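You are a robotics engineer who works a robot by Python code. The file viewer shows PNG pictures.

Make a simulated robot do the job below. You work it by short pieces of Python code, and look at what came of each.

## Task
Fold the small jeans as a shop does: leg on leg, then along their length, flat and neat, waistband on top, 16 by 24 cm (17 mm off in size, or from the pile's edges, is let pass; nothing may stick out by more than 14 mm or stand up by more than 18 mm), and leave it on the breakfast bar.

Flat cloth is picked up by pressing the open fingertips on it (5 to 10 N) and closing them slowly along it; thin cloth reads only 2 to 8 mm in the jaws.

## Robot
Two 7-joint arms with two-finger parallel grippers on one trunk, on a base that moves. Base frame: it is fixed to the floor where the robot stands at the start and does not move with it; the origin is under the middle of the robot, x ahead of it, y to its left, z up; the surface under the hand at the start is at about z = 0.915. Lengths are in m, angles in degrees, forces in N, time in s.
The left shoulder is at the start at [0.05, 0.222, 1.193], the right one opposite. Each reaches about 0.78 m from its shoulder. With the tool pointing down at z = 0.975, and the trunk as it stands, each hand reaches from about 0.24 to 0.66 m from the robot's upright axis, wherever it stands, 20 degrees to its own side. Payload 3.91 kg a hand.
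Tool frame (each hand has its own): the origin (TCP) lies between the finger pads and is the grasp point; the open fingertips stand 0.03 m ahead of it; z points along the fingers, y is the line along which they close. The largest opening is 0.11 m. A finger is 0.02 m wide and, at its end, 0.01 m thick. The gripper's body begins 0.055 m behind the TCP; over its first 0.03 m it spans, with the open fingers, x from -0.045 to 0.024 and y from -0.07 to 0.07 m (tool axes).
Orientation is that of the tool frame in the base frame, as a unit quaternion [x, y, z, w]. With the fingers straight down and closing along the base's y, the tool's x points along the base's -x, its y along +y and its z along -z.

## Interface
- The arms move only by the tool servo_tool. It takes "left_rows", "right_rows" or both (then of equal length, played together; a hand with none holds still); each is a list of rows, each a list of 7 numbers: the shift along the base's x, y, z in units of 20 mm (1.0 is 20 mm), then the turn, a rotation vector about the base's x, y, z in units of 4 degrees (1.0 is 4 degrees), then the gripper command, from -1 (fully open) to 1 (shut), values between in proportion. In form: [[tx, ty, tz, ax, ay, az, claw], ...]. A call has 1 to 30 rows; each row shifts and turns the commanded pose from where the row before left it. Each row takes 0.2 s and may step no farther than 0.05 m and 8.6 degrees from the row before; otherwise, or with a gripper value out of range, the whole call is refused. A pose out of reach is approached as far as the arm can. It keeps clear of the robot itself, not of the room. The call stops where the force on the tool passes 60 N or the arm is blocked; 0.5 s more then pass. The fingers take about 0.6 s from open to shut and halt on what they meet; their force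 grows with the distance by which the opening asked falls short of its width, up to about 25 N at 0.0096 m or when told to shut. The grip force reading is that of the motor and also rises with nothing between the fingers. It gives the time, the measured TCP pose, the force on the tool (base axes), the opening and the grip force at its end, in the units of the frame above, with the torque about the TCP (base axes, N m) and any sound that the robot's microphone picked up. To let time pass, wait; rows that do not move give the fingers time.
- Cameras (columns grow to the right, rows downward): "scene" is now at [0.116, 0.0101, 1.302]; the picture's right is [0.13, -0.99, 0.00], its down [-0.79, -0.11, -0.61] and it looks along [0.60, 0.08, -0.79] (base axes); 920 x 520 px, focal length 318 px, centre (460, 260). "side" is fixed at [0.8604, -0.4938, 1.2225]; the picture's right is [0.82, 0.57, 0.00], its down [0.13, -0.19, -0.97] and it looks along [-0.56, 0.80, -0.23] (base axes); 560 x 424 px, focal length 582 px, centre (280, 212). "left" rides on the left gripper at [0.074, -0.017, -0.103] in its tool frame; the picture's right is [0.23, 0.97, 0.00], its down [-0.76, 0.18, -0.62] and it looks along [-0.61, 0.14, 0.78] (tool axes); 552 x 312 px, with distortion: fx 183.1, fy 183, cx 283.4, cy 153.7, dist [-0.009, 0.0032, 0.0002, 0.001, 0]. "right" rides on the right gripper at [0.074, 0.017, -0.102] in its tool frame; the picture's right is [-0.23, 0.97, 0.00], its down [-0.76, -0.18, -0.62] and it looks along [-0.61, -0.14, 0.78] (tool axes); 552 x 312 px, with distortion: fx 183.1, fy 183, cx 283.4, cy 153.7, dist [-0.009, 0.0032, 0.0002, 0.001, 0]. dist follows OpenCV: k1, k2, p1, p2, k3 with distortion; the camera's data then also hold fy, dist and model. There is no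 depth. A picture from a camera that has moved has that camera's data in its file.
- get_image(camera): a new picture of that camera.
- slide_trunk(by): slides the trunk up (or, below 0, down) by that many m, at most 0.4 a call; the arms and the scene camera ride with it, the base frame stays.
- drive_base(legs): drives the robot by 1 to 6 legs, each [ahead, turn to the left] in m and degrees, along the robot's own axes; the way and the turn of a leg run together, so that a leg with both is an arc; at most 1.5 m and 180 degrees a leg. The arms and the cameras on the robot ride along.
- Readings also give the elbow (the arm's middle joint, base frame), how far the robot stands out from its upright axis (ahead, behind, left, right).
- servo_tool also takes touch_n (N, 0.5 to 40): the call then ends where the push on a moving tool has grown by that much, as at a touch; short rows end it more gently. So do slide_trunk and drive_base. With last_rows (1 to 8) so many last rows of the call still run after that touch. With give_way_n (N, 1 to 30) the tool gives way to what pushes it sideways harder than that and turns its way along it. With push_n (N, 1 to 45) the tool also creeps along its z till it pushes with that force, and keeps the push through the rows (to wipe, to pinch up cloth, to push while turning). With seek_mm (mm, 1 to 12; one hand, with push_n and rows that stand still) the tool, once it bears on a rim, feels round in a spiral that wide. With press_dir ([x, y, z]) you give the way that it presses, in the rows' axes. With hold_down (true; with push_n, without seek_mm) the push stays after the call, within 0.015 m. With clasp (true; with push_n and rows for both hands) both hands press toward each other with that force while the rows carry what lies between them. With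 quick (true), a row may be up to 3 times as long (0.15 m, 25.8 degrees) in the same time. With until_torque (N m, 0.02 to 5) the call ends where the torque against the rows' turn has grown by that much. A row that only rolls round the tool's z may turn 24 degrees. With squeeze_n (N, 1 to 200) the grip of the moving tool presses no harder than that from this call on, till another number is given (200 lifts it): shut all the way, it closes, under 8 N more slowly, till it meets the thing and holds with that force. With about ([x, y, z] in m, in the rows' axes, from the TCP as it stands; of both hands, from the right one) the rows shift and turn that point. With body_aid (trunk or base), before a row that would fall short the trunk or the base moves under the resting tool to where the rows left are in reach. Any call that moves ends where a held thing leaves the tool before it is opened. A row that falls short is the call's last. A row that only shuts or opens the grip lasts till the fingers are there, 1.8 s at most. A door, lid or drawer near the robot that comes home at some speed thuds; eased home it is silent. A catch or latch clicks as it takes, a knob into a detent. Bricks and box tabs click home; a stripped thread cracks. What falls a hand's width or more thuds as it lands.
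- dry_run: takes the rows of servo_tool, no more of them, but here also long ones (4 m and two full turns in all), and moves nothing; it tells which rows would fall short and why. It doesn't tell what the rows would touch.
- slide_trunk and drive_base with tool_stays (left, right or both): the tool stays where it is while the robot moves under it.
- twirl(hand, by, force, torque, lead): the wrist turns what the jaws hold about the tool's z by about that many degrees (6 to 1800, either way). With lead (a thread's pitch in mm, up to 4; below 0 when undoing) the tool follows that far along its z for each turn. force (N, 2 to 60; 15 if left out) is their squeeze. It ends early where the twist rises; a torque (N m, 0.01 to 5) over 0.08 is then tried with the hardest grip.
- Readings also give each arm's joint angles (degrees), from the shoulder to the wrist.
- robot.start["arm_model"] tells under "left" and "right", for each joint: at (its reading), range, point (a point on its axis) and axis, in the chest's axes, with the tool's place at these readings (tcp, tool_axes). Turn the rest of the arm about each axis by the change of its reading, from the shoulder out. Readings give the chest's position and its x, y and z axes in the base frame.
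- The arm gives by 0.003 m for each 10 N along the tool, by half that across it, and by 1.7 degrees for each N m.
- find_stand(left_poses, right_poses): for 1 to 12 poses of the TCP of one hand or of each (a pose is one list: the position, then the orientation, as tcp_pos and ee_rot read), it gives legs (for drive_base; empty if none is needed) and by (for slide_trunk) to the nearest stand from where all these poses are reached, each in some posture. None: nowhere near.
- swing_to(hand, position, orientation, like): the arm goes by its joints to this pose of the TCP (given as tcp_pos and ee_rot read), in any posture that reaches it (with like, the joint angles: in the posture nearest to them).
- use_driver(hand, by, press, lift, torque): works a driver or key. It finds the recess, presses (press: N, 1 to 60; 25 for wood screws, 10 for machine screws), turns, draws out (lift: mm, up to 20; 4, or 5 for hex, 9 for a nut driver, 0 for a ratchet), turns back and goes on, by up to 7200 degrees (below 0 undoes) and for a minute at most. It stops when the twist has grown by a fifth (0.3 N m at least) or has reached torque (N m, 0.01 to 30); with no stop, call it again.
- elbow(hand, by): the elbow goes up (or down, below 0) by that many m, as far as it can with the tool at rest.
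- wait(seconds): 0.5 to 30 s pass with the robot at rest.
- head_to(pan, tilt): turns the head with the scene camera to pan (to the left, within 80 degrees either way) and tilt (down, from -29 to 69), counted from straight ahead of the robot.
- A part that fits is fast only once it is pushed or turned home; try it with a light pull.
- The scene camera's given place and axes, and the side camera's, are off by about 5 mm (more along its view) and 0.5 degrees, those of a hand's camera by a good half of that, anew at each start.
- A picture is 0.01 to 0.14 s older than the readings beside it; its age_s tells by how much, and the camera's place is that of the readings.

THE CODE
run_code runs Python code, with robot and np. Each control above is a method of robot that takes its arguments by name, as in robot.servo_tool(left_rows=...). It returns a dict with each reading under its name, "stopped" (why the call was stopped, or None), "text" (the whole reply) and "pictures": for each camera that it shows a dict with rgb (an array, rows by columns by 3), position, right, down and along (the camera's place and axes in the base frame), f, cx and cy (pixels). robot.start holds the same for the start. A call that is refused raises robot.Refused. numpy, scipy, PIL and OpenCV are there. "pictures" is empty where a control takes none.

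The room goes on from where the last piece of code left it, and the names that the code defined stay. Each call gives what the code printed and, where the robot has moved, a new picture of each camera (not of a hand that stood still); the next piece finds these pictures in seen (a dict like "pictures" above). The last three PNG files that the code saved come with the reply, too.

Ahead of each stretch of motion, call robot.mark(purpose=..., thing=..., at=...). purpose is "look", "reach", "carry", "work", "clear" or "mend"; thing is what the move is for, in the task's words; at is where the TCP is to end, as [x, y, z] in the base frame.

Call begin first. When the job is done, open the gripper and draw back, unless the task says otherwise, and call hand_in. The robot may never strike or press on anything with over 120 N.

Request:
begin()

```text
The code runs in /workdir/runs/start0.
clock: 0.0
left_tcp_pos: [0.298, 0.272, 1.1802]
left_ee_rot: [0.0, 1.0, 0.0, 0.001]
left_wrist_force: [0.0, 0.0, 0.0]
left_ft_torque: [0.0, 0.0, 0.0]
left_width: 0.1101
left_gripper_force: 0.0
left_joint angles: [-8.1, 121.1, 35.1, 124.3, -50.8, 91.0, -133.3]
left_elbow: [0.089, 0.471, 1.352]
right_tcp_pos: [0.4005, -0.0454, 1.1948]
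right_ee_rot: [-0.002, 1.0, 0.002, -0.003]
right_wrist_force: [0.0, 0.0, 0.0]
right_ft_torque: [0.0, 0.0, 0.0]
right_width: 0.1101
right_gripper_force: 0.1
right_joint angles: [120.3, 21.0, -92.1, 91.4, -61.1, 97.8, -108.2]
right_elbow: [0.296, -0.31, 1.336]
trunk travel left (down, up): [-0.435, 0.048]
robot x, y, heading: [0.0013, -0.0038, -0.1]
stands out: [0.45, 0.29, 0.54, 0.37]
chest position: [-0.0, -0.0, 1.1926]
chest axes: [[1.0, 0.0, 0.0], [0.0, 1.0, 0.0], [0.0, 0.0, 1.0]]
head pan, tilt: [7.6, 52.6]
at 0 s; pictures: scene, right, left, side
```

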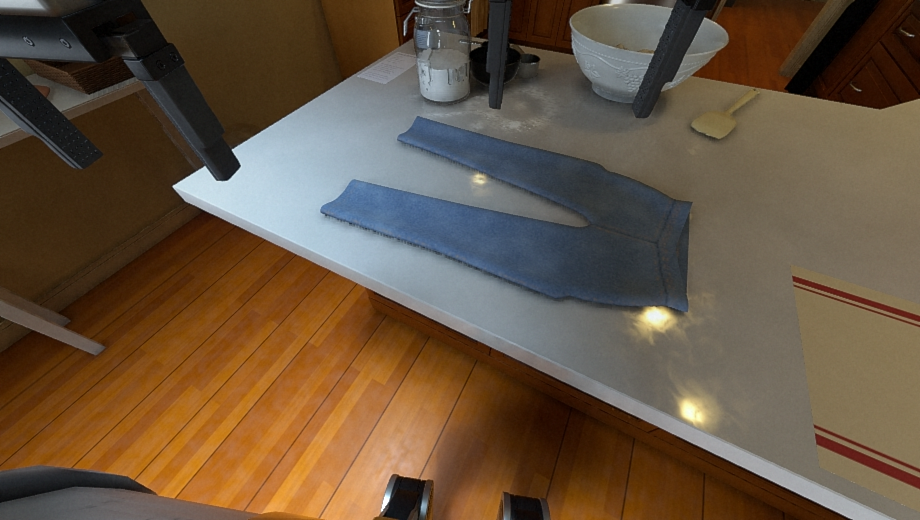

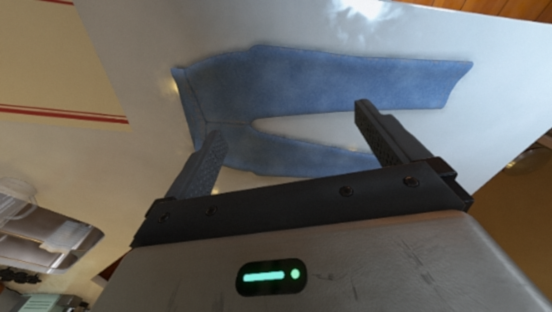

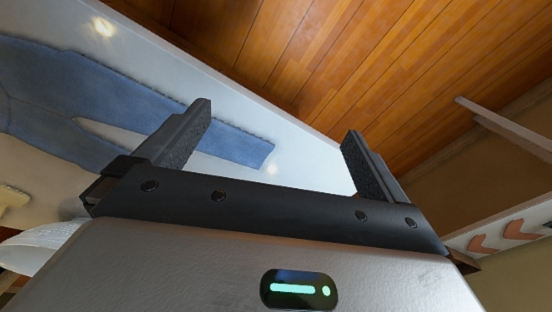

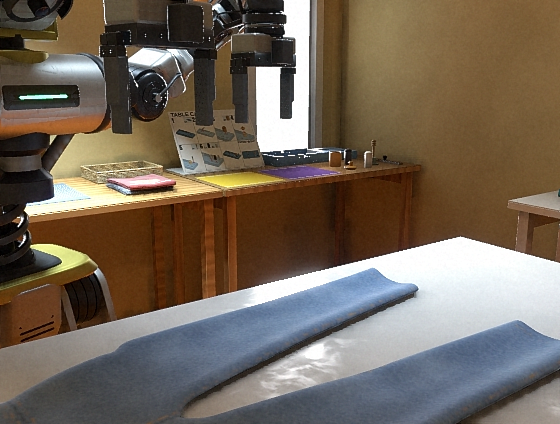

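```python
import numpy as np, cv2
from PIL import Image
S=robot.start
print(S.keys())
P=S['pictures']
for k,v in P.items():
    print(k,{a:(b if a!='rgb' else b.shape) for a,b in v.items()})
print(S['arm_model'])
def ray(p,u,v):
    f=p['f']; fy=p.get('fy',f)
    if 'dist' in p and p['dist'] is not None:
        K=np.array([[f,0,p['cx']],[0,fy,p['cy']],[0,0,1.]])
        x,y=cv2.undistortPoints(np.array([[[u,v]]],float),K,np.array(p['dist'],float))[0,0]
    else:
        x=(u-p['cx'])/f; y=(v-p['cy'])/fy
    return np.array(p['along'])+x*np.array(p['right'])+y*np.array(p['down'])
def bp(p,u,v,z=0.915):
    d=ray(p,u,v); o=np.array(p['position'])
    return o+d*(z-o[2])/d[2]
def proj(p,X):
    X=np.asarray(X,float); d=X-np.array(p['position'])
    zc=d@np.array(p['along']); x=d@np.array(p['right'])/zc; y=d@np.array(p['down'])/zc
    if 'dist' in p and p['dist'] is not None:
        k1,k2,p1,p2,k3=p['dist']; r2=x*x+y*y; s=1+k1*r2+k2*r2*r2+k3*r2**3
        x,y=x*s+2*p1*x*y+p2*(r2+2*x*x), y*s+p1*(r2+2*y*y)+2*p2*x*y
    return np.stack([p['cx']+p['f']*x, p['cy']+p.get('fy',p['f'])*y],-1), zc
def ortho(p,z=0.915,xr=(0.15,0.85),yr=(-0.45,0.45),res=0.001,grid=True):
    xs=np.arange(xr[1],xr[0],-res); ys=np.arange(yr[1],yr[0],-res)
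    XX,YY=np.meshgrid(xs,ys,indexing='ij')
    uv,zc=proj(p,np.stack([XX,YY,np.full_like(XX,z)],-1))
    uv[zc<=0.01]=-10
    im=cv2.remap(np.ascontiguousarray(p['rgb']),uv[...,0].astype(np.float32),uv[...,1].astype(np.float32),cv2.INTER_CUBIC)
    if grid:
        im2=im.copy()
        for x in np.arange(np.ceil(xr[0]/0.05)*0.05,xr[1],0.05):
            r=int(round((xr[1]-x)/res)); cv2.line(im2,(0,r),(im.shape[1],r),(255,255,0),1); cv2.putText(im,f"{x:.2f}",(2,r-2),0,0.4,(255,0,0),1);cv2.putText(im2,f"{x:.2f}",(2,r-2),0,0.4,(255,0,0),1)
        for y in np.arange(np.ceil(yr[0]/0.05)*0.05,yr[1],0.05):
            c=int(round((yr[1]-y)/res)); cv2.line(im2,(c,0),(c,im.shape[0]),(255,255,0),1); cv2.putText(im,f"{y:.2f}",(c+2,12),0,0.4,(255,0,0),1);cv2.putText(im2,f"{y:.2f}",(c+2,12),0,0.4,(255,0,0),1)
        im=cv2.addWeighted(im,0.75,im2,0.25,0)
    return im
Image.fromarray(ortho(P['scene'])).save('o_scene.png')
Image.fromarray(ortho(P['right'])).save('o_right.png')
Image.fromarray(ortho(P['side'])).save('o_side.png')
```

```text
dict_keys(['stopped', 'text', 'clock', 'left_tcp_pos', 'left_ee_rot', 'left_wrist_force', 'left_ft_torque', 'left_width', 'left_gripper_force', 'left_joint angles', 'left_elbow', 'right_tcp_pos', 'right_ee_rot', 'right_wrist_force', 'right_ft_torque', 'right_width', 'right_gripper_force', 'right_joint angles', 'right_elbow', 'trunk travel left (down, up)', 'robot x, y, heading', 'stands out', 'chest position', 'chest axes', 'head pan, tilt', 'pictures', 'arm_model'])
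scene {'position': array([0.116 , 0.0101, 1.302 ]), 'right': array([ 0.1326, -0.9912,  0.    ]), 'down': array([-0.7874, -0.1053, -0.6074]), 'along': array([ 0.602 ,  0.0805, -0.7944]), 'f': 318.4, 'cx': 460.0, 'cy': 260.0, 'age_s': 0.05, 'rgb': (520, 920, 3)}
right {'position': array([ 0.3284, -0.0283,  1.2982]), 'right': array([0.2257, 0.9741, 0.0034]), 'down': array([ 0.764 , -0.1791,  0.6199]), 'along': array([ 0.6045, -0.1373, -0.7847]), 'f': 183.1, 'cx': 283.4, 'cy': 153.7, 'fy': 183.0, 'dist': array([-0.009 ,  0.0032,  0.0002,  0.001 ,  0.    ]), 'model': 'radial', 'age_s': 0.042, 'rgb': (312, 552, 3)}
left {'position': array([0.2237, 0.2548, 1.2827]), 'right': array([-0.2258,  0.9741, -0.    ]), 'down': array([0.7604, 0.1764, 0.6251]), 'along': array([ 0.6089,  0.1411, -0.7806]), 'f': 183.1, 'cx': 283.4, 'cy': 153.7, 'fy': 183.0, 'dist': array([-0.009 ,  0.0032,  0.0002,  0.001 ,  0.    ]), 'model': 'radial', 'age_s': 0.051, 'rgb': (312, 552, 3)}
side {'position': array([ 0.8604, -0.4938,  1.2225]), 'right': array([0.8184, 0.5747, 0.    ]), 'down': array([ 0.1319, -0.1878, -0.9733]), 'along': array([-0.5593,  0.7966, -0.2294]), 'f': 582.5, 'cx': 280.0, 'cy': 212.0, 'age_s': 0.061, 'rgb': (424, 560, 3)}
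{'left': {'at': [-8.11, 121.12, 35.09, 124.33, -50.8, 90.99, -133.28], 'range': [[-66.0, 170.0], [-23.0, 147.0], [-147.0, 147.0], [2.0, 144.0], [-164.0, 164.0], [-115.0, 115.0], [-172.0, 172.0]], 'point': [[0.05, 0.1578, 0.0], [0.05, 0.2222, 0.0], [0.0565, 0.2987, 0.0457], [0.0893, 0.4711, 0.1597], [0.1636, 0.4148, 0.174], [0.2978, 0.2722, 0.1776], [0.2978, 0.2721, 0.1226]], 'axis': [[0.0, -1.0, 0.0], [0.99, 0.0, -0.1412], [-0.073, -0.8561, -0.5116], [0.4701, 0.4229, -0.7747], [-0.6852, 0.7281, -0.0184], [0.7282, 0.6854, 0.0002], [-0.001, 0.0007, 1.0]], 'slides': [False, False, False, False, False, False, False], 'tcp': [0.298, 0.272, -0.0124], 'tool_axes': [[-1.0, 0.0004, -0.001], [0.0004, 1.0, -0.0007], [0.001, -0.0007, -1.0]]}, 'right': {'at': [120.3, 21.05, -92.11, 91.43, -61.07, 97.82, -108.24], 'range': [[-66.0, 170.0], [-23.0, 147.0], [-147.0, 147.0], [2.0, 144.0], [-164.0, 164.0], [-115.0, 115.0], [-172.0, 172.0]], 'point': [[0.05, -0.1578, 0.0], [0.05, -0.2222, 0.0], [0.1219, -0.2543, 0.042], [0.2964, -0.3105, 0.1431], [0.3411, -0.2304, 0.1653], [0.4014, -0.0461, 0.1922], [0.4011, -0.0459, 0.1372]], 'axis': [[0.0, -1.0, 0.0], [0.5045, 0.0, -0.8634], [0.8058, -0.3591, 0.4709], [-0.4928, 0.0343, 0.8695], [0.3081, 0.9414, 0.1375], [-0.9506, 0.3104, 0.0053], [-0.0046, 0.003, -1.0]], 'slides': [False, False, False, False, False, False, False], 'tcp': [0.4005, -0.0455, 0.0022], 'tool_axes': [[-1.0, -0.0027, 0.0046], [-0.0027, 1.0, 0.0031], [-0.0046, 0.003, -1.0]]}}
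at 0 s; pictures: o_scene.png, o_right.png, o_side.png
```

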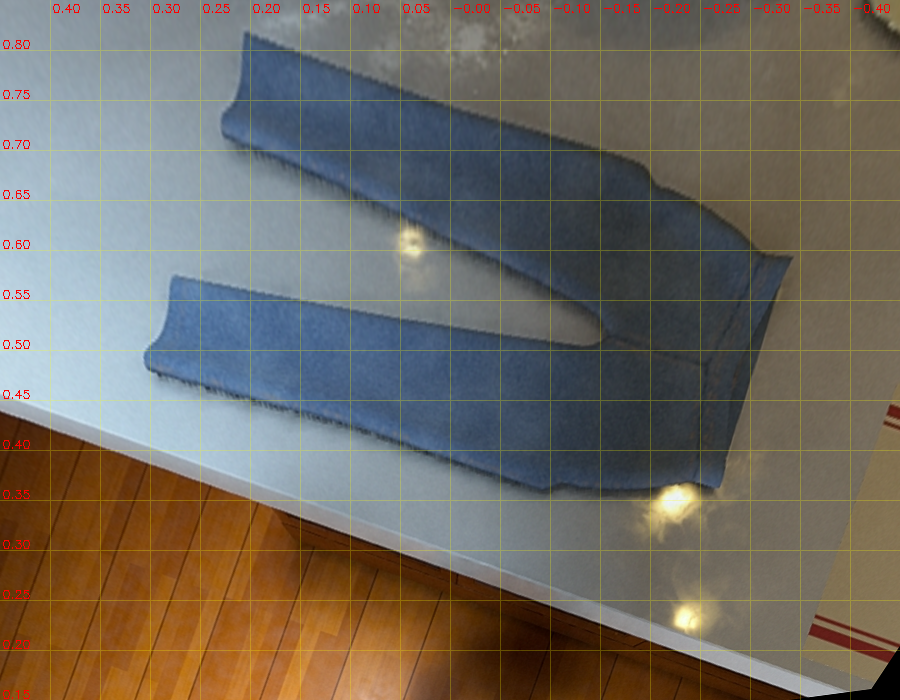

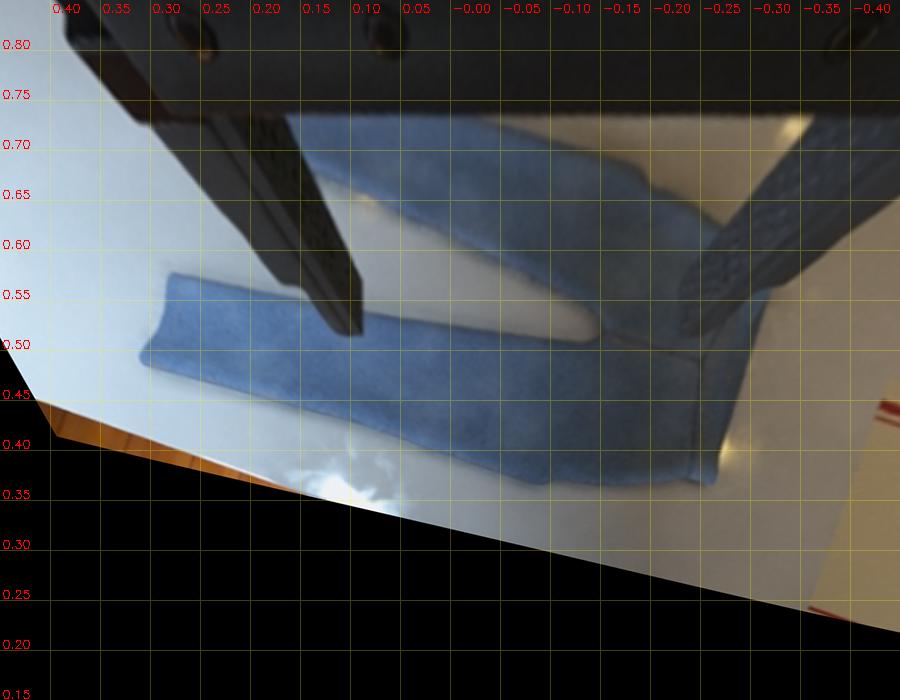

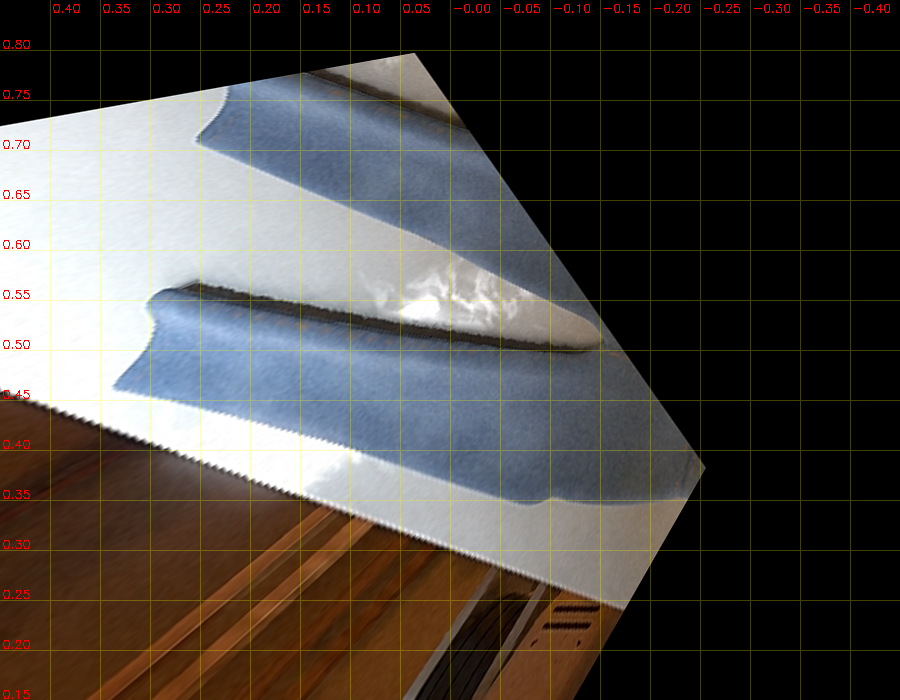

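```python
def crop(p,x0,y0,x1,y1,s,name,gamma=1.0):
    im=p['rgb'][y0:y1,x0:x1]
    if gamma!=1.0: im=(255*(im/255.)**gamma).astype(np.uint8)
    Image.fromarray(cv2.resize(im,None,fx=s,fy=s,interpolation=cv2.INTER_CUBIC)).save(name)
crop(P['scene'],300,90,720,330,3,'a.png',0.7)
crop(P['side'],0,220,560,424,2.5,'b.png',0.8)
crop(P['right'],150,20,500,200,3.5,'c.png',0.8)
```

```text
at 0 s; pictures: a.png, b.png, c.png
```

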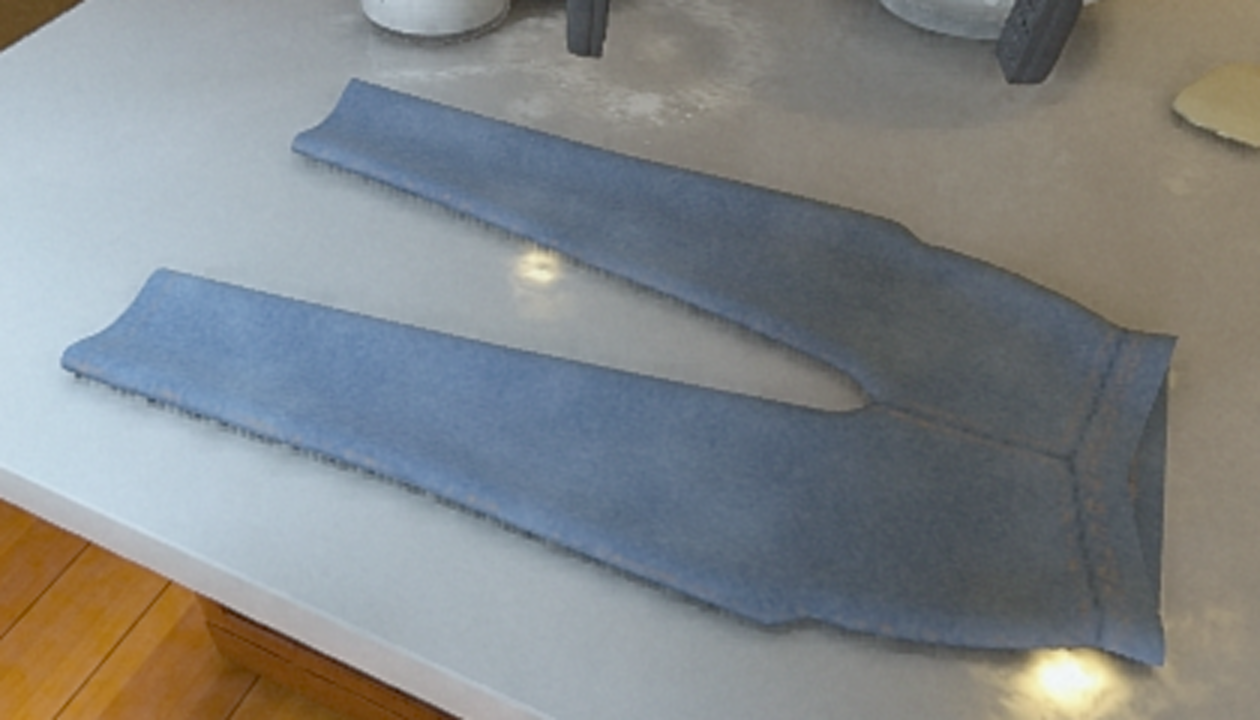

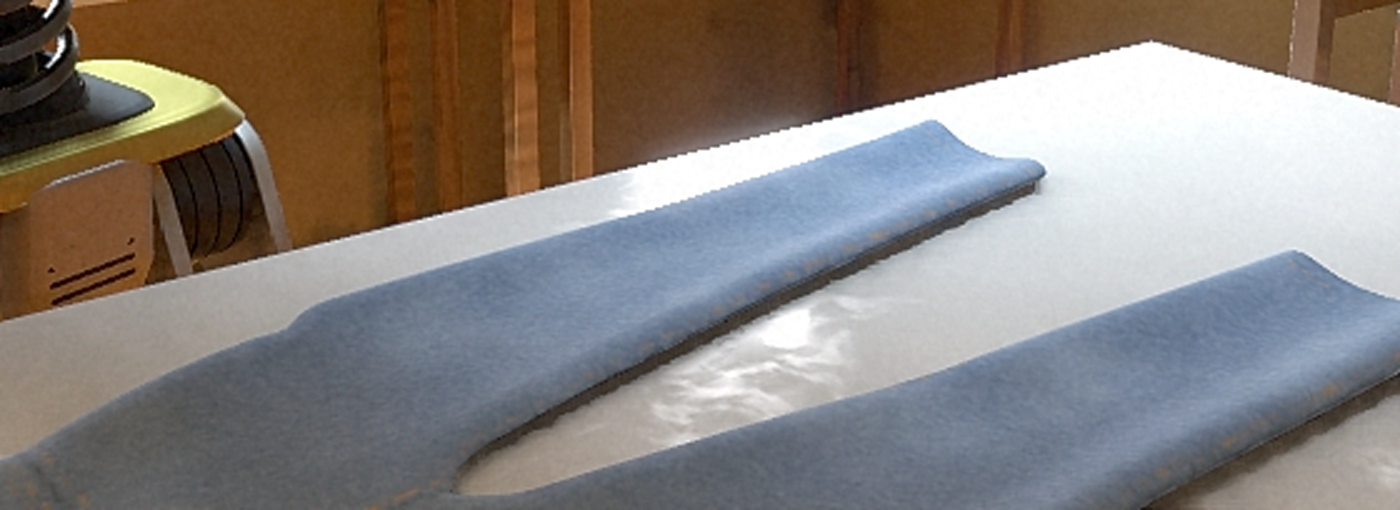

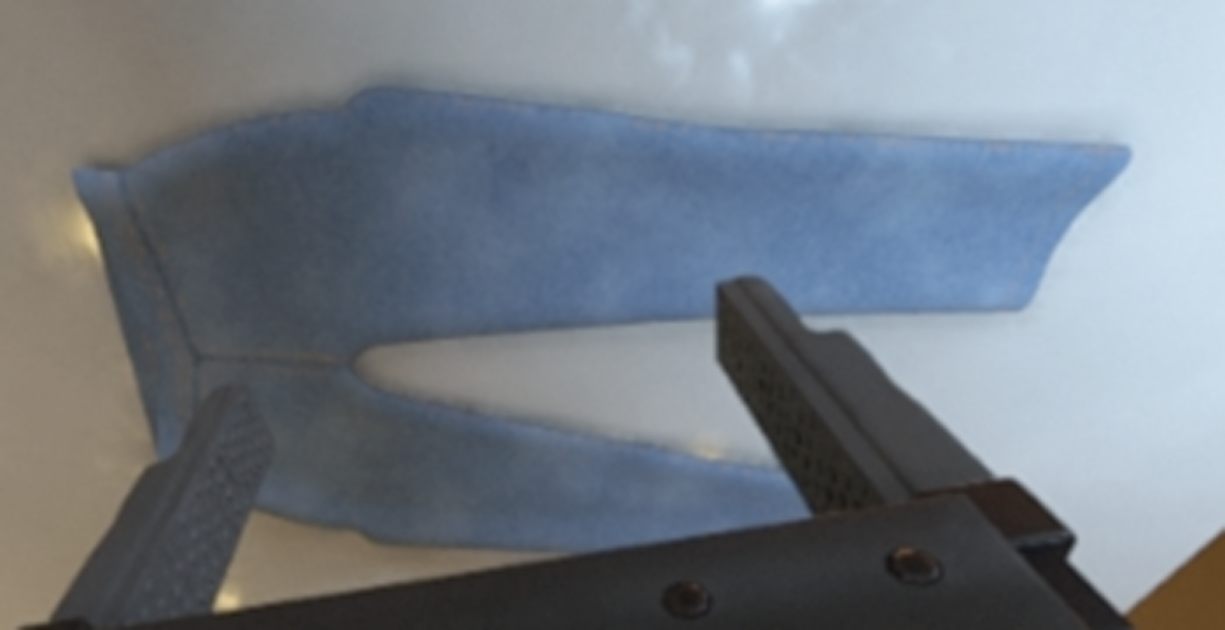

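```python
def tri(obs):
    A=np.zeros((3,3));b=np.zeros(3)
    for p,u,v in obs:
        d=ray(p,u,v);d/=np.linalg.norm(d);M=np.eye(3)-np.outer(d,d);A+=M;b+=M@np.array(p['position'])
    X=np.linalg.solve(A,b)
    return X,[np.round(proj(p,X)[0]-[u,v],1) for p,u,v in obs]
sc=lambda x,y:(P['scene'],300+(x+.5)/3-.5,90+(y+.5)/3-.5)
sd=lambda x,y:(P['side'],(x+.5)/2.5-.5,220+(y+.5)/2.5-.5)
rt=lambda x,y:(P['right'],150+(x+.5)/3.5-.5,20+(y+.5)/3.5-.5)
for n,o in dict(hem_no=[sc(64,357),sd(932,122),rt(1130,152)],hem_ni=[sc(158,270),sd(1043,168),rt(1026,306)],hem_fi=[sc(294,146),sd(1295,251)],crotch=[sc(868,404),sd(455,488),rt(352,362)],waist_n=[sc(1163,662),rt(75,172)],seam=[sc(1072,458),rt(197,357)],corner=[(P['scene'],173,186),sd(1152,41)]).items():
    print(n,*tri(o))
for n,o in dict(hem_no=sc(64,357),hem_ni=sc(158,270),hem_fi=sc(294,146),hem_fo=sc(354,79),crotch=sc(868,404),waist_n=sc(1163,662),waist_f=sc(1175,337),seam=sc(1072,458),hip_n=sc(770,622),hip_f=sc(897,222)).items():
    print(n,bp(*o,z=0.925).round(4))
print('cab',bp(P['scene'],372,305,0.0),bp(P['scene'],372,305,0.1),bp(P['scene'],780,505,0.0),bp(P['scene'],780,505,0.1))
print('wheel',bp(P['scene'],410,478,0.1),bp(P['scene'],525,495,0.1))
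print('edge',bp(P['scene'],173,186),bp(P['scene'],500,340),bp(P['scene'],860,515))
for n,uv in dict(jar=(445,100),bowl=(625,102),spat=(712,135),towel=(793,267),towel2=(820,467)).items(): print(n,bp(P['scene'],*uv))
crop(P['left'],0,0,320,220,3.5,'c.png',0.8)
crop(P['scene'],200,240,920,520,2,'b.png',0.5)
```

```text
hem_no [0.48160675 0.29785272 0.92676388] [array([-0.2, -1.8]), array([0.3, 0.6]), array([-0.3, -1.5])]
hem_ni [0.56607638 0.27232368 0.92341906] [array([ 0.1, -1.3]), array([ 0.8, -0. ]), array([-0.4, -1.4])]
hem_fi [0.71363812 0.22566368 0.92272209] [array([-0.8, -1.7]), array([-1.7,  2.4])]
crotch [ 0.51214775 -0.15247848  0.91725399] [array([-0.9, -1. ]), array([1.9, 0.1]), array([-1.4, -0.8])]
waist_n [ 0.36700882 -0.26851529  0.91059466] [array([-3.2, -0. ]), array([-2. ,  0.3])]
seam [ 0.49127213 -0.25810447  0.90888944] [array([-2.5,  0.1]), array([-1.5,  0.3])]
corner [0.51638822 0.61040781 0.91205701] [array([-1. , -1.3]), array([-0.6,  1.1])]
hem_no [0.4792 0.2971 0.925 ]
hem_ni [0.5604 0.2701 0.925 ]
hem_fi [0.7039 0.2212 0.925 ]
hem_fo [0.7982 0.1986 0.925 ]
crotch [ 0.5021 -0.1504  0.925 ]
waist_n [ 0.3583 -0.2625  0.925 ]
waist_f [ 0.5801 -0.332   0.925 ]
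seam [ 0.4767 -0.251   0.925 ]
hip_n [ 0.356  -0.0909  0.925 ]
hip_f [ 0.6704 -0.187   0.925 ]
cab [0.78762621 0.51236584 0.        ] [0.73604201 0.47378935 0.1       ] [ 0.24950824 -1.01837899  0.        ] [ 0.23925415 -0.93938675  0.1       ]
wheel [0.15777787 0.17303605 0.1       ] [ 0.16234771 -0.1829313   0.1       ]
edge [0.51025446 0.60160357 0.915     ] [ 0.28796911 -0.01870184  0.915     ] [ 0.15768669 -0.36729327  0.915     ]
jar [0.90035098 0.15259082 0.915     ]
bowl [ 0.94924407 -0.28891126  0.915     ]
spat [ 0.82330294 -0.45118311  0.915     ]
towel [ 0.46257094 -0.44910715  0.915     ]
towel2 [ 0.19410237 -0.35066435  0.915     ]
at 0 s; pictures: c.png, b.png
```

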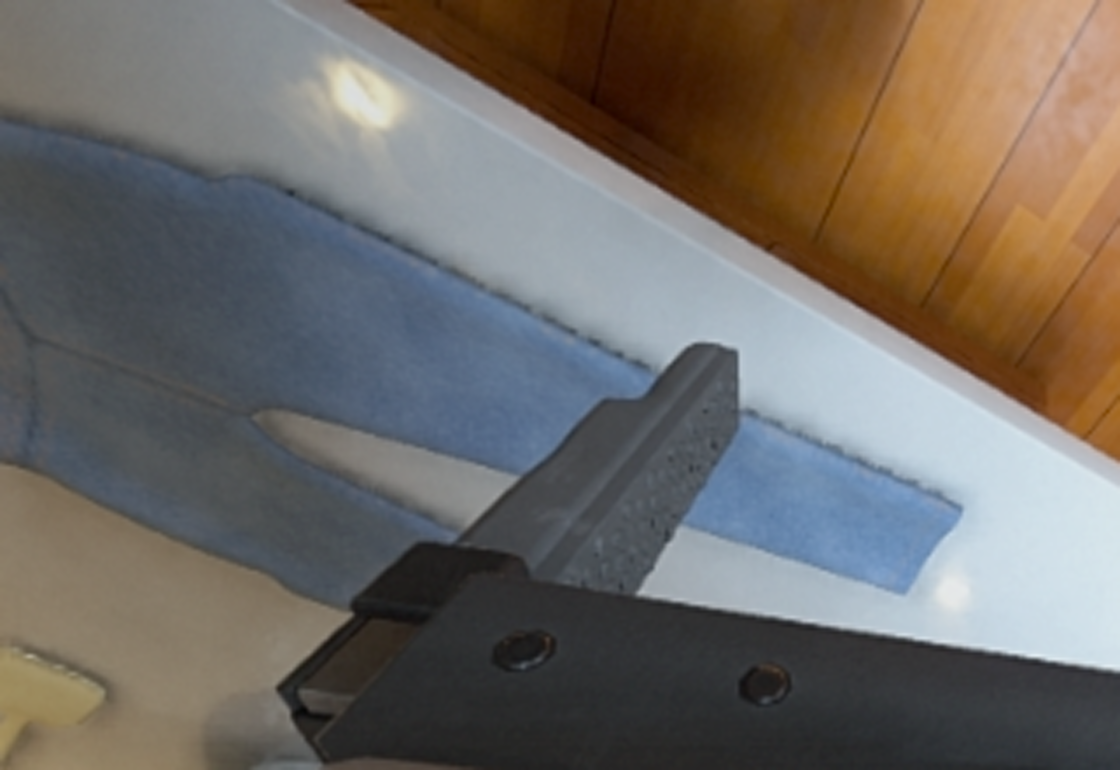

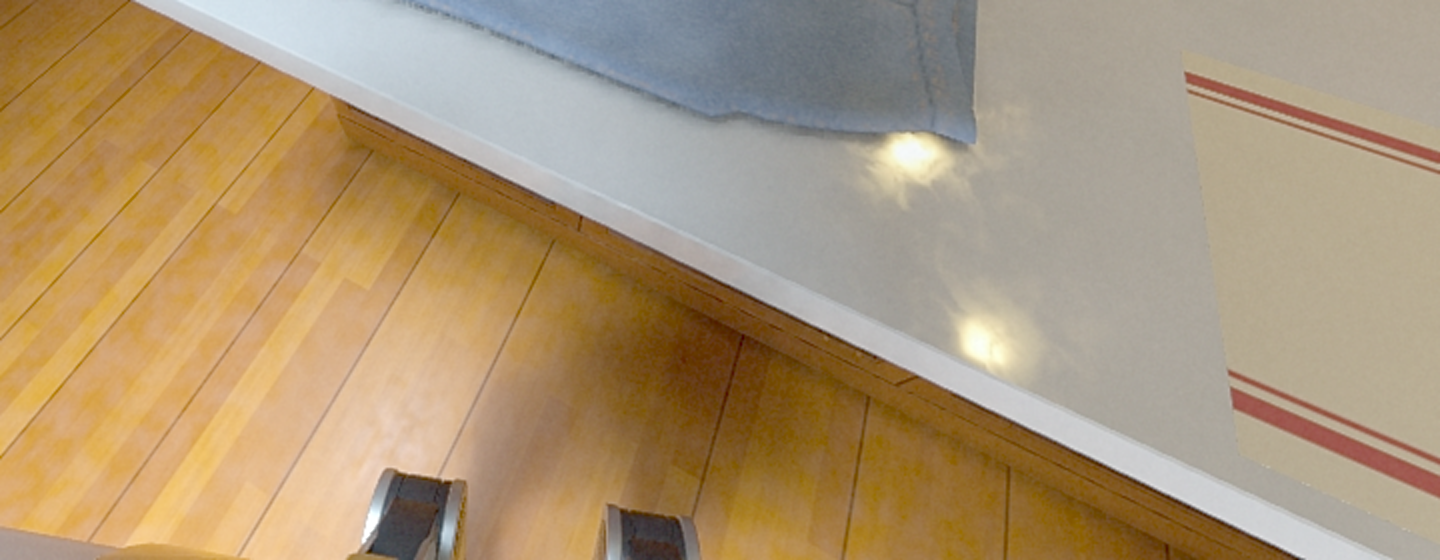

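```python
from scipy.spatial.transform import Rotation as R, Slerp
O=np.array([0.470,-0.298,0.]); U=np.array([0.296,0.955,0.]);U/=np.linalg.norm(U); W=np.array([U[1],-U[0],0.]); Z=np.array([0,0,1.])
def G(u,w,z): return O+u*U+w*W+z*Z
def toG(X): d=np.asarray(X)-O; return np.array([d@U,d@W,d[2]])
im=P['side']['rgb'].copy()
for z in (0.7,0.8,0.9,1.0,1.1,1.19):
    for r,c in ((0,(255,0,0)),(0.1,(0,255,0)),(0.2,(0,0,255))):
        uv,_=proj(P['side'],np.array([0,0,z])+r*W); cv2.circle(im,tuple(int(a) for a in uv),2,c,-1); 
Image.fromarray(cv2.resize((255*(im/255.)**0.6).astype(np.uint8)[:,:280],None,fx=2.2,fy=2.2)).save('a.png')
def rotdown(xdir):
    x=np.array(xdir,float);z=-Z;return R.from_matrix(np.c_[x,np.cross(z,x),z])
for sgn in (1,-1):
    L=[list(G(0.51,w,0.947))+list(rotdown(sgn*U).as_quat()) for w in (0.145,-0.15)]
    Rr=[list(G(0.07,w,0.947))+list(rotdown(-sgn*U).as_quat()) for w in (0.12,-0.125)]
    print(robot.find_stand(left_poses=L,right_poses=Rr)['text'])
print(G(0.27,-0.455,0), np.degrees(np.arctan2(W[1],W[0])))
print(bp(P['scene'],100,352,0))
```

```text
legs: [[0.15, 0.0], [0.0, -15.0]]
by: 0.0
legs: [[0.15, 0.0], [0.0, -15.0]]
by: 0.0
[0.11533133 0.09460048 0.        ] -17.220699375649907
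[0.41744963 1.58175129 0.        ]
at 0 s; pictures: scene, side, a.png
```

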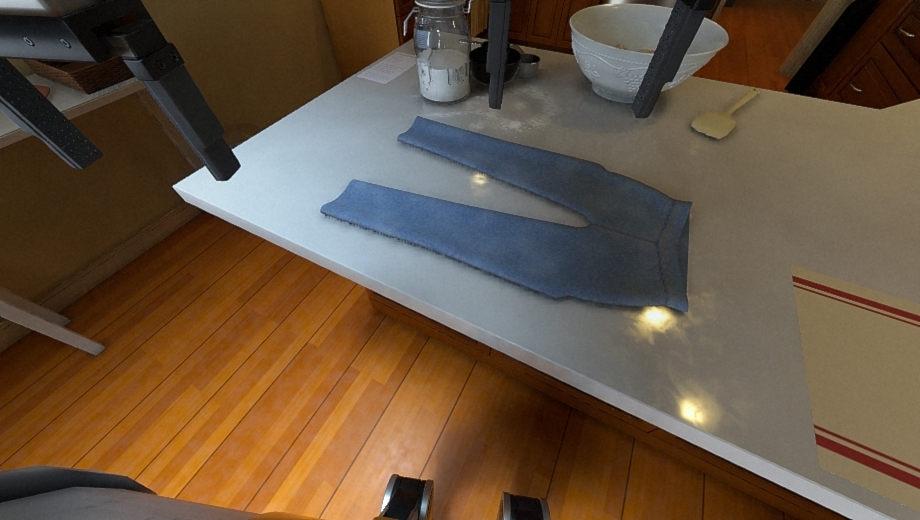

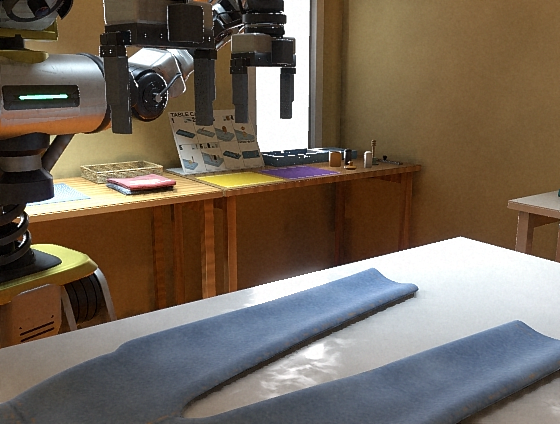

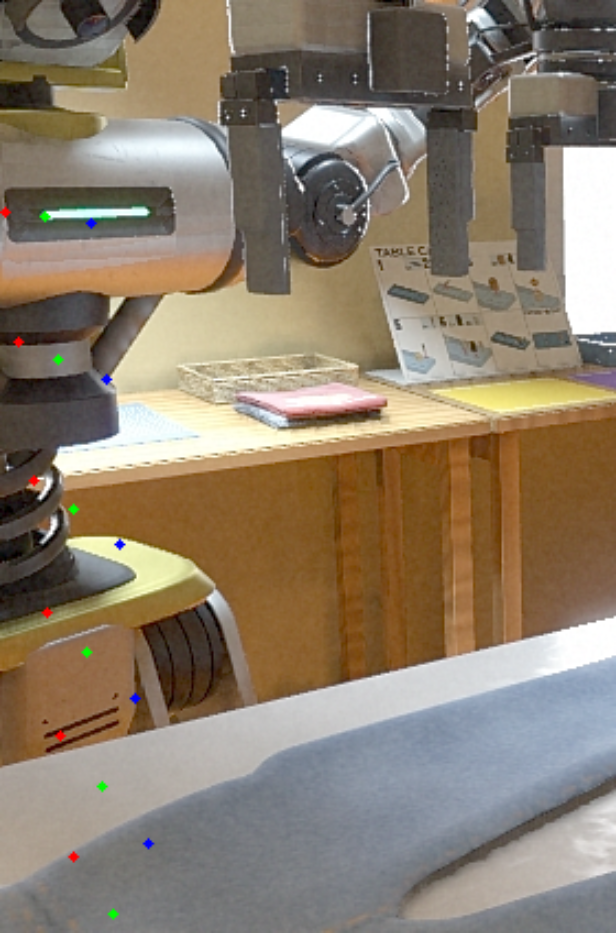

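```python
for z in (0.85,0.9,0.93): print(bp(P['side'],97.7,266,z),bp(P['side'],58,286,z))
def show(r,keys=None):
    for k,v in r.items():
        if k in('text','pictures','arm_model','chest axes'): continue
        print(k,':',v)
robot.mark(purpose="reach",thing="small jeans",at=list(G(0.51,0.145,0.96)))
r=robot.drive_base(legs=[[0.098,-17.2]])
show(r); last=r
```

```text
[-0.07566115  0.20466962  0.85      ] [-0.04113002  0.09042522  0.85      ]
[0.04998464 0.11091531 0.9       ] [0.07988072 0.01200572 0.9       ]
[0.12537212 0.05466272 0.93      ] [ 0.15248717 -0.03504597  0.93      ]
stopped : None
clock : 1.8
left_tcp_pos : [0.4579, 0.1594, 1.1802]
left_ee_rot : [0.147, 0.989, 0.0, 0.001]
left_wrist_force : [-0.8, 0.8, -0.8]
left_ft_torque : [-0.06, -0.15, 0.02]
left_width : 0.1101
left_gripper_force : 0.0
left_joint angles : [-8.1, 121.0, 35.0, 124.4, -50.8, 91.0, -133.3]
left_elbow : [0.316, 0.411, 1.352]
right_tcp_pos : [0.4638, -0.1745, 1.1948]
right_ee_rot : [0.146, 0.989, 0.002, -0.001]
right_wrist_force : [0.8, -0.6, -1.2]
right_ft_torque : [0.1, 0.11, -0.03]
right_width : 0.1101
right_gripper_force : 0.1
right_joint angles : [120.3, 21.0, -92.1, 91.4, -61.1, 97.8, -108.2]
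right_elbow : [0.287, -0.398, 1.336]
trunk travel left (down, up) : [-0.435, 0.048]
robot x, y, heading : [0.0937, -0.0142, -17.0]
stands out : [0.45, 0.29, 0.54, 0.37]
chest position : [0.0938, -0.0144, 1.1926]
head pan, tilt : [7.6, 52.6]
at 2 s; pictures: scene, right, left, side
```

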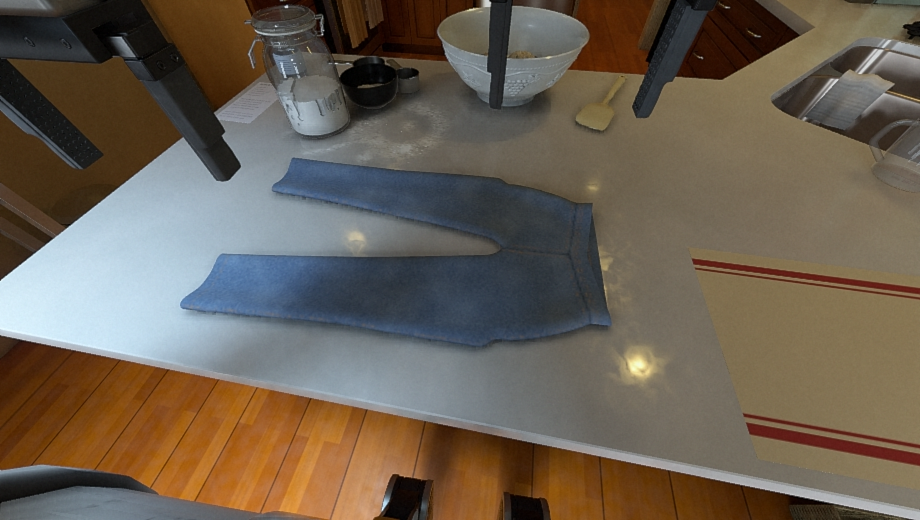

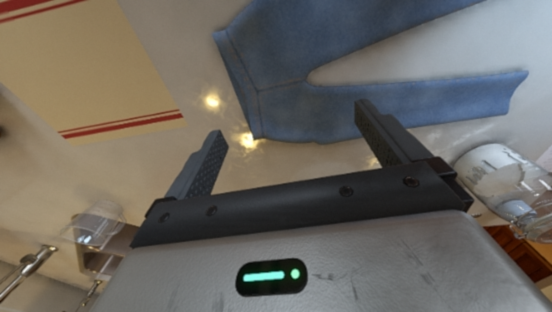

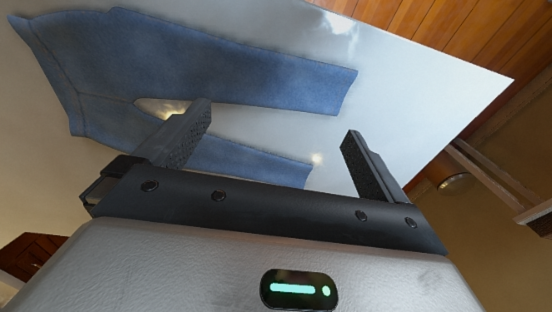

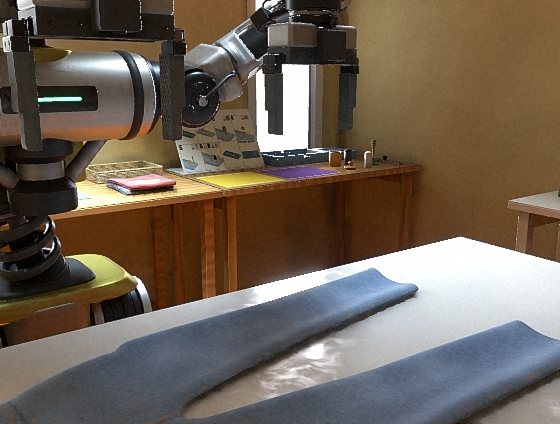

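```python
def og(p,z=0.921,ur=(-0.06,0.64),wr=(-0.23,0.23),res=0.0006,gamma=0.75,step=0.05,alpha=0.25):
    ws=np.arange(wr[1],wr[0],-res); us=np.arange(ur[1],ur[0],-res)
    WW,UU=np.meshgrid(ws,us,indexing='ij')
    X=O+UU[...,None]*U+WW[...,None]*W+z*Z
    uv,zc=proj(p,X); uv[zc<=0.01]=-10
    im=cv2.remap(np.ascontiguousarray(p['rgb']),uv[...,0].astype(np.float32),uv[...,1].astype(np.float32),cv2.INTER_CUBIC)
    im=(255*(im/255.)**gamma).astype(np.uint8); im2=im.copy()
    for w in np.arange(np.ceil(wr[0]/step)*step,wr[1],step):
        r=int(round((wr[1]-w)/res)); cv2.line(im2,(0,r),(im.shape[1],r),(255,255,0),1)
        for i in (im,im2): cv2.putText(i,f"{w:.2f}",(2,r-2),0,0.45,(255,0,0),1)
    for u in np.arange(np.ceil(ur[0]/step)*step,ur[1],step):
        c=int(round((ur[1]-u)/res)); cv2.line(im2,(c,0),(c,im.shape[0]),(255,255,0),1)
        for i in (im,im2): cv2.putText(i,f"{u:.2f}",(c+2,14),0,0.45,(255,0,0),1)
    return cv2.addWeighted(im,1-alpha,im2,alpha,0)
def sv(im,n): Image.fromarray(im).save(n)
P1=dict(seen)
sv(og(P1['scene']),'a.png');sv(og(P1['right']),'b.png');sv(og(P1['left']),'c.png')
```

```text
at 2 s; pictures: a.png, b.png, c.png
```

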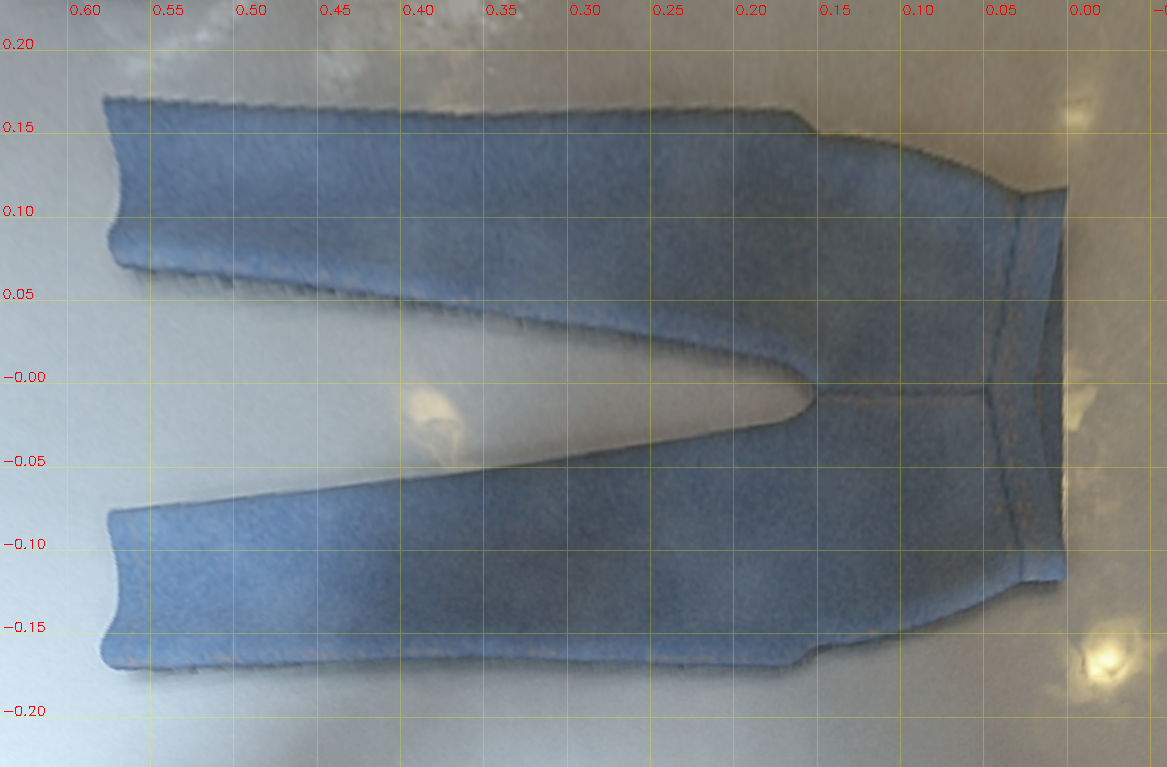

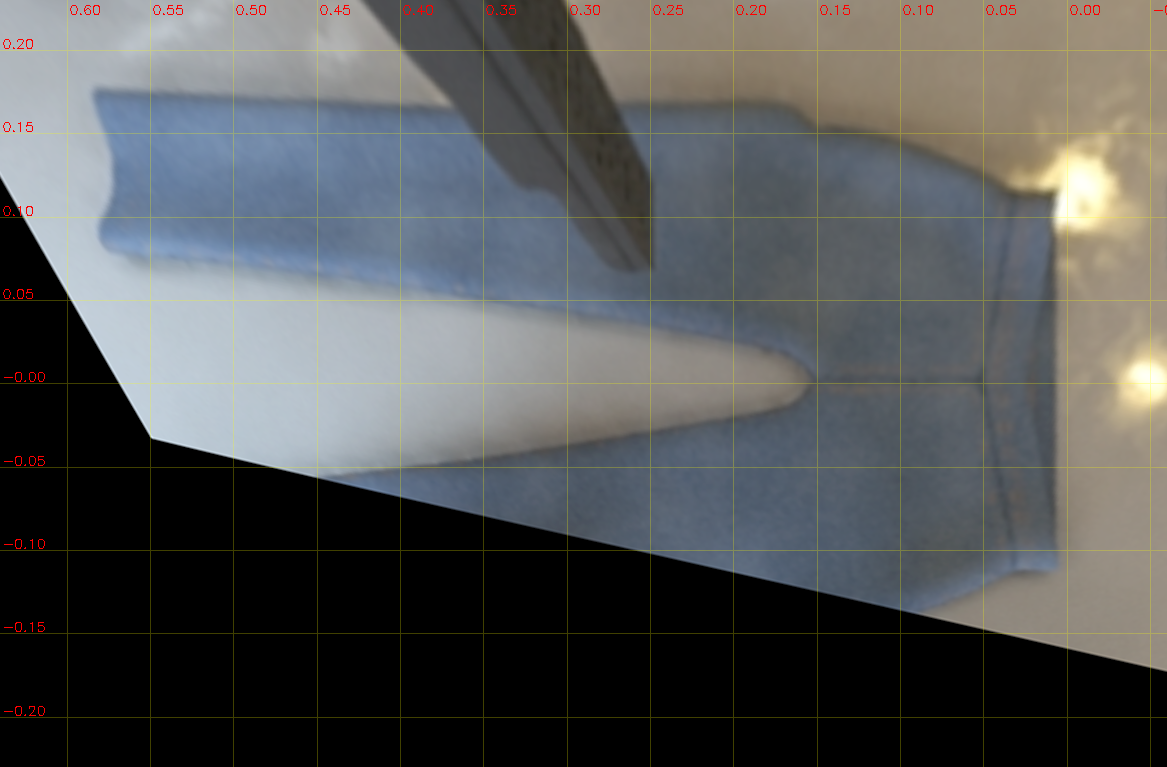

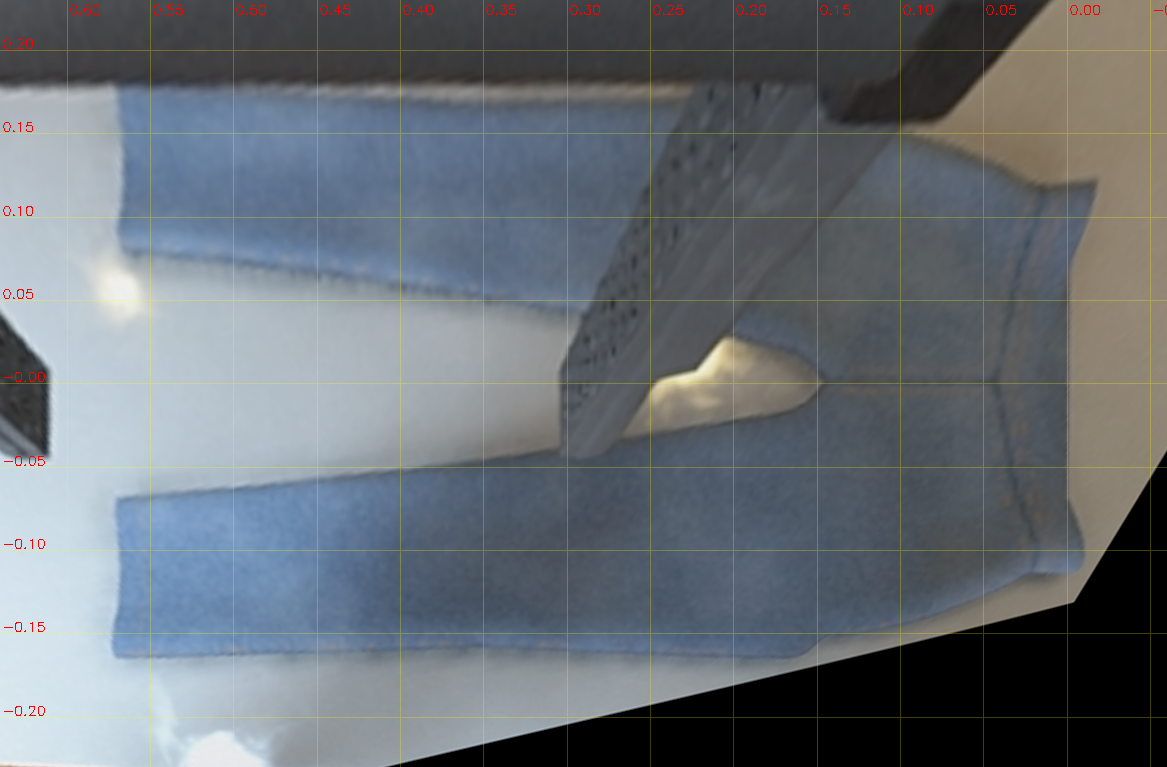

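```python
def pose(r,h): return np.array(r[h+'_tcp_pos'],float),R.from_quat(r[h+'_ee_rot'])
def claw(wd): return float(np.clip(1-wd/0.055,-1,1))
def rows_from(p0,R0,seq):
    out=[];p,Rr=p0,R0
    for q,Q,c in seq:
        out.append(list((q-p)/0.02)+list(np.degrees((Q*Rr.inv()).as_rotvec())/4)+[c]); p,Rr=q,Q
    return [[float(a) for a in x] for x in out]
def ease(n,k=0.6):
    t=np.arange(1,n+1)/n
    return (1-k)*t+k*(3*t*t-2*t**3)
def bez(pts,t):
    pts=[np.array(p,float) for p in pts]
    while len(pts)>1: pts=[a*(1-t)+b*t for a,b in zip(pts[:-1],pts[1:])]
    return pts[0]
def seg(pts,R0,R1,w0,w1,n,k=0.6):
    rv=(R1*R0.inv()).as_rotvec()
    return [(bez(pts,t),R.from_rotvec(rv*t)*R0,claw(w0+(w1-w0)*t)) for t in ease(n,k)]
def lean(Q,axis,deg): return R.from_rotvec(np.radians(deg)*np.array(axis))*Q
print(np.cross(U,-Z)@W)  # sign: a turn about U moves the fingertips toward this*W
for h,u,w,wn in (('left',0.51,0.145,-0.13),('right',0.075,0.115,-0.10)):
    p0,R0=pose(last,h)
    for sgn in (1,-1):
        Q=rotdown(sgn*U)
        s=seg([p0,G(u,w,1.10),G(u,w,0.985)],R0,Q,0.11,0.04,15)
        s+=[(G(u,w,0.945),Q,0.3)]
        sg=np.sign(np.cross(U,-Z)@W)
        Q2=lean(Q,U,30*sg)
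        s+=seg([G(u,w,0.945),G(u,0,1.15),G(u,wn,0.965)],Q,Q2,0,0,12)
        d=robot.dry_run(**{h+'_rows':rows_from(p0,R0,s)})
        print(h,sgn,d['text'])
```

```text
-1.0
left 1 left hand would fall short: row 6, 7, 8, 9, 10, 11, 12, 13, 14, 15, 25, 26, 27, 28 (row 6: joint 1, 7 at its end (1 is at the shoulder); short by 0.024 m and 5.0 degrees; another posture of the arm reaches the last pose; with body_aid the robot looks for a place from which the rows are in reach)
left -1 left hand would fall short: row 11, 12, 13, 14, 16, 27, 28 (row 11: joint 1, 2 at its end (1 is at the shoulder); short by 0.006 m and 2.0 degrees; another posture of the arm reaches the last pose; with body_aid the robot looks for a place from which the rows are in reach)
right 1 every row is in reach
right -1 right hand would fall short: row 8, 9, 10, 11, 12, 13, 14, 15 (row 8: joint 7 at its end (1 is at the shoulder); short by 0.009 m and 3.0 degrees; another posture of the arm reaches the last pose; with body_aid the robot looks for a place from which the rows are in reach)
at 2 s; pictures: scene, side
```

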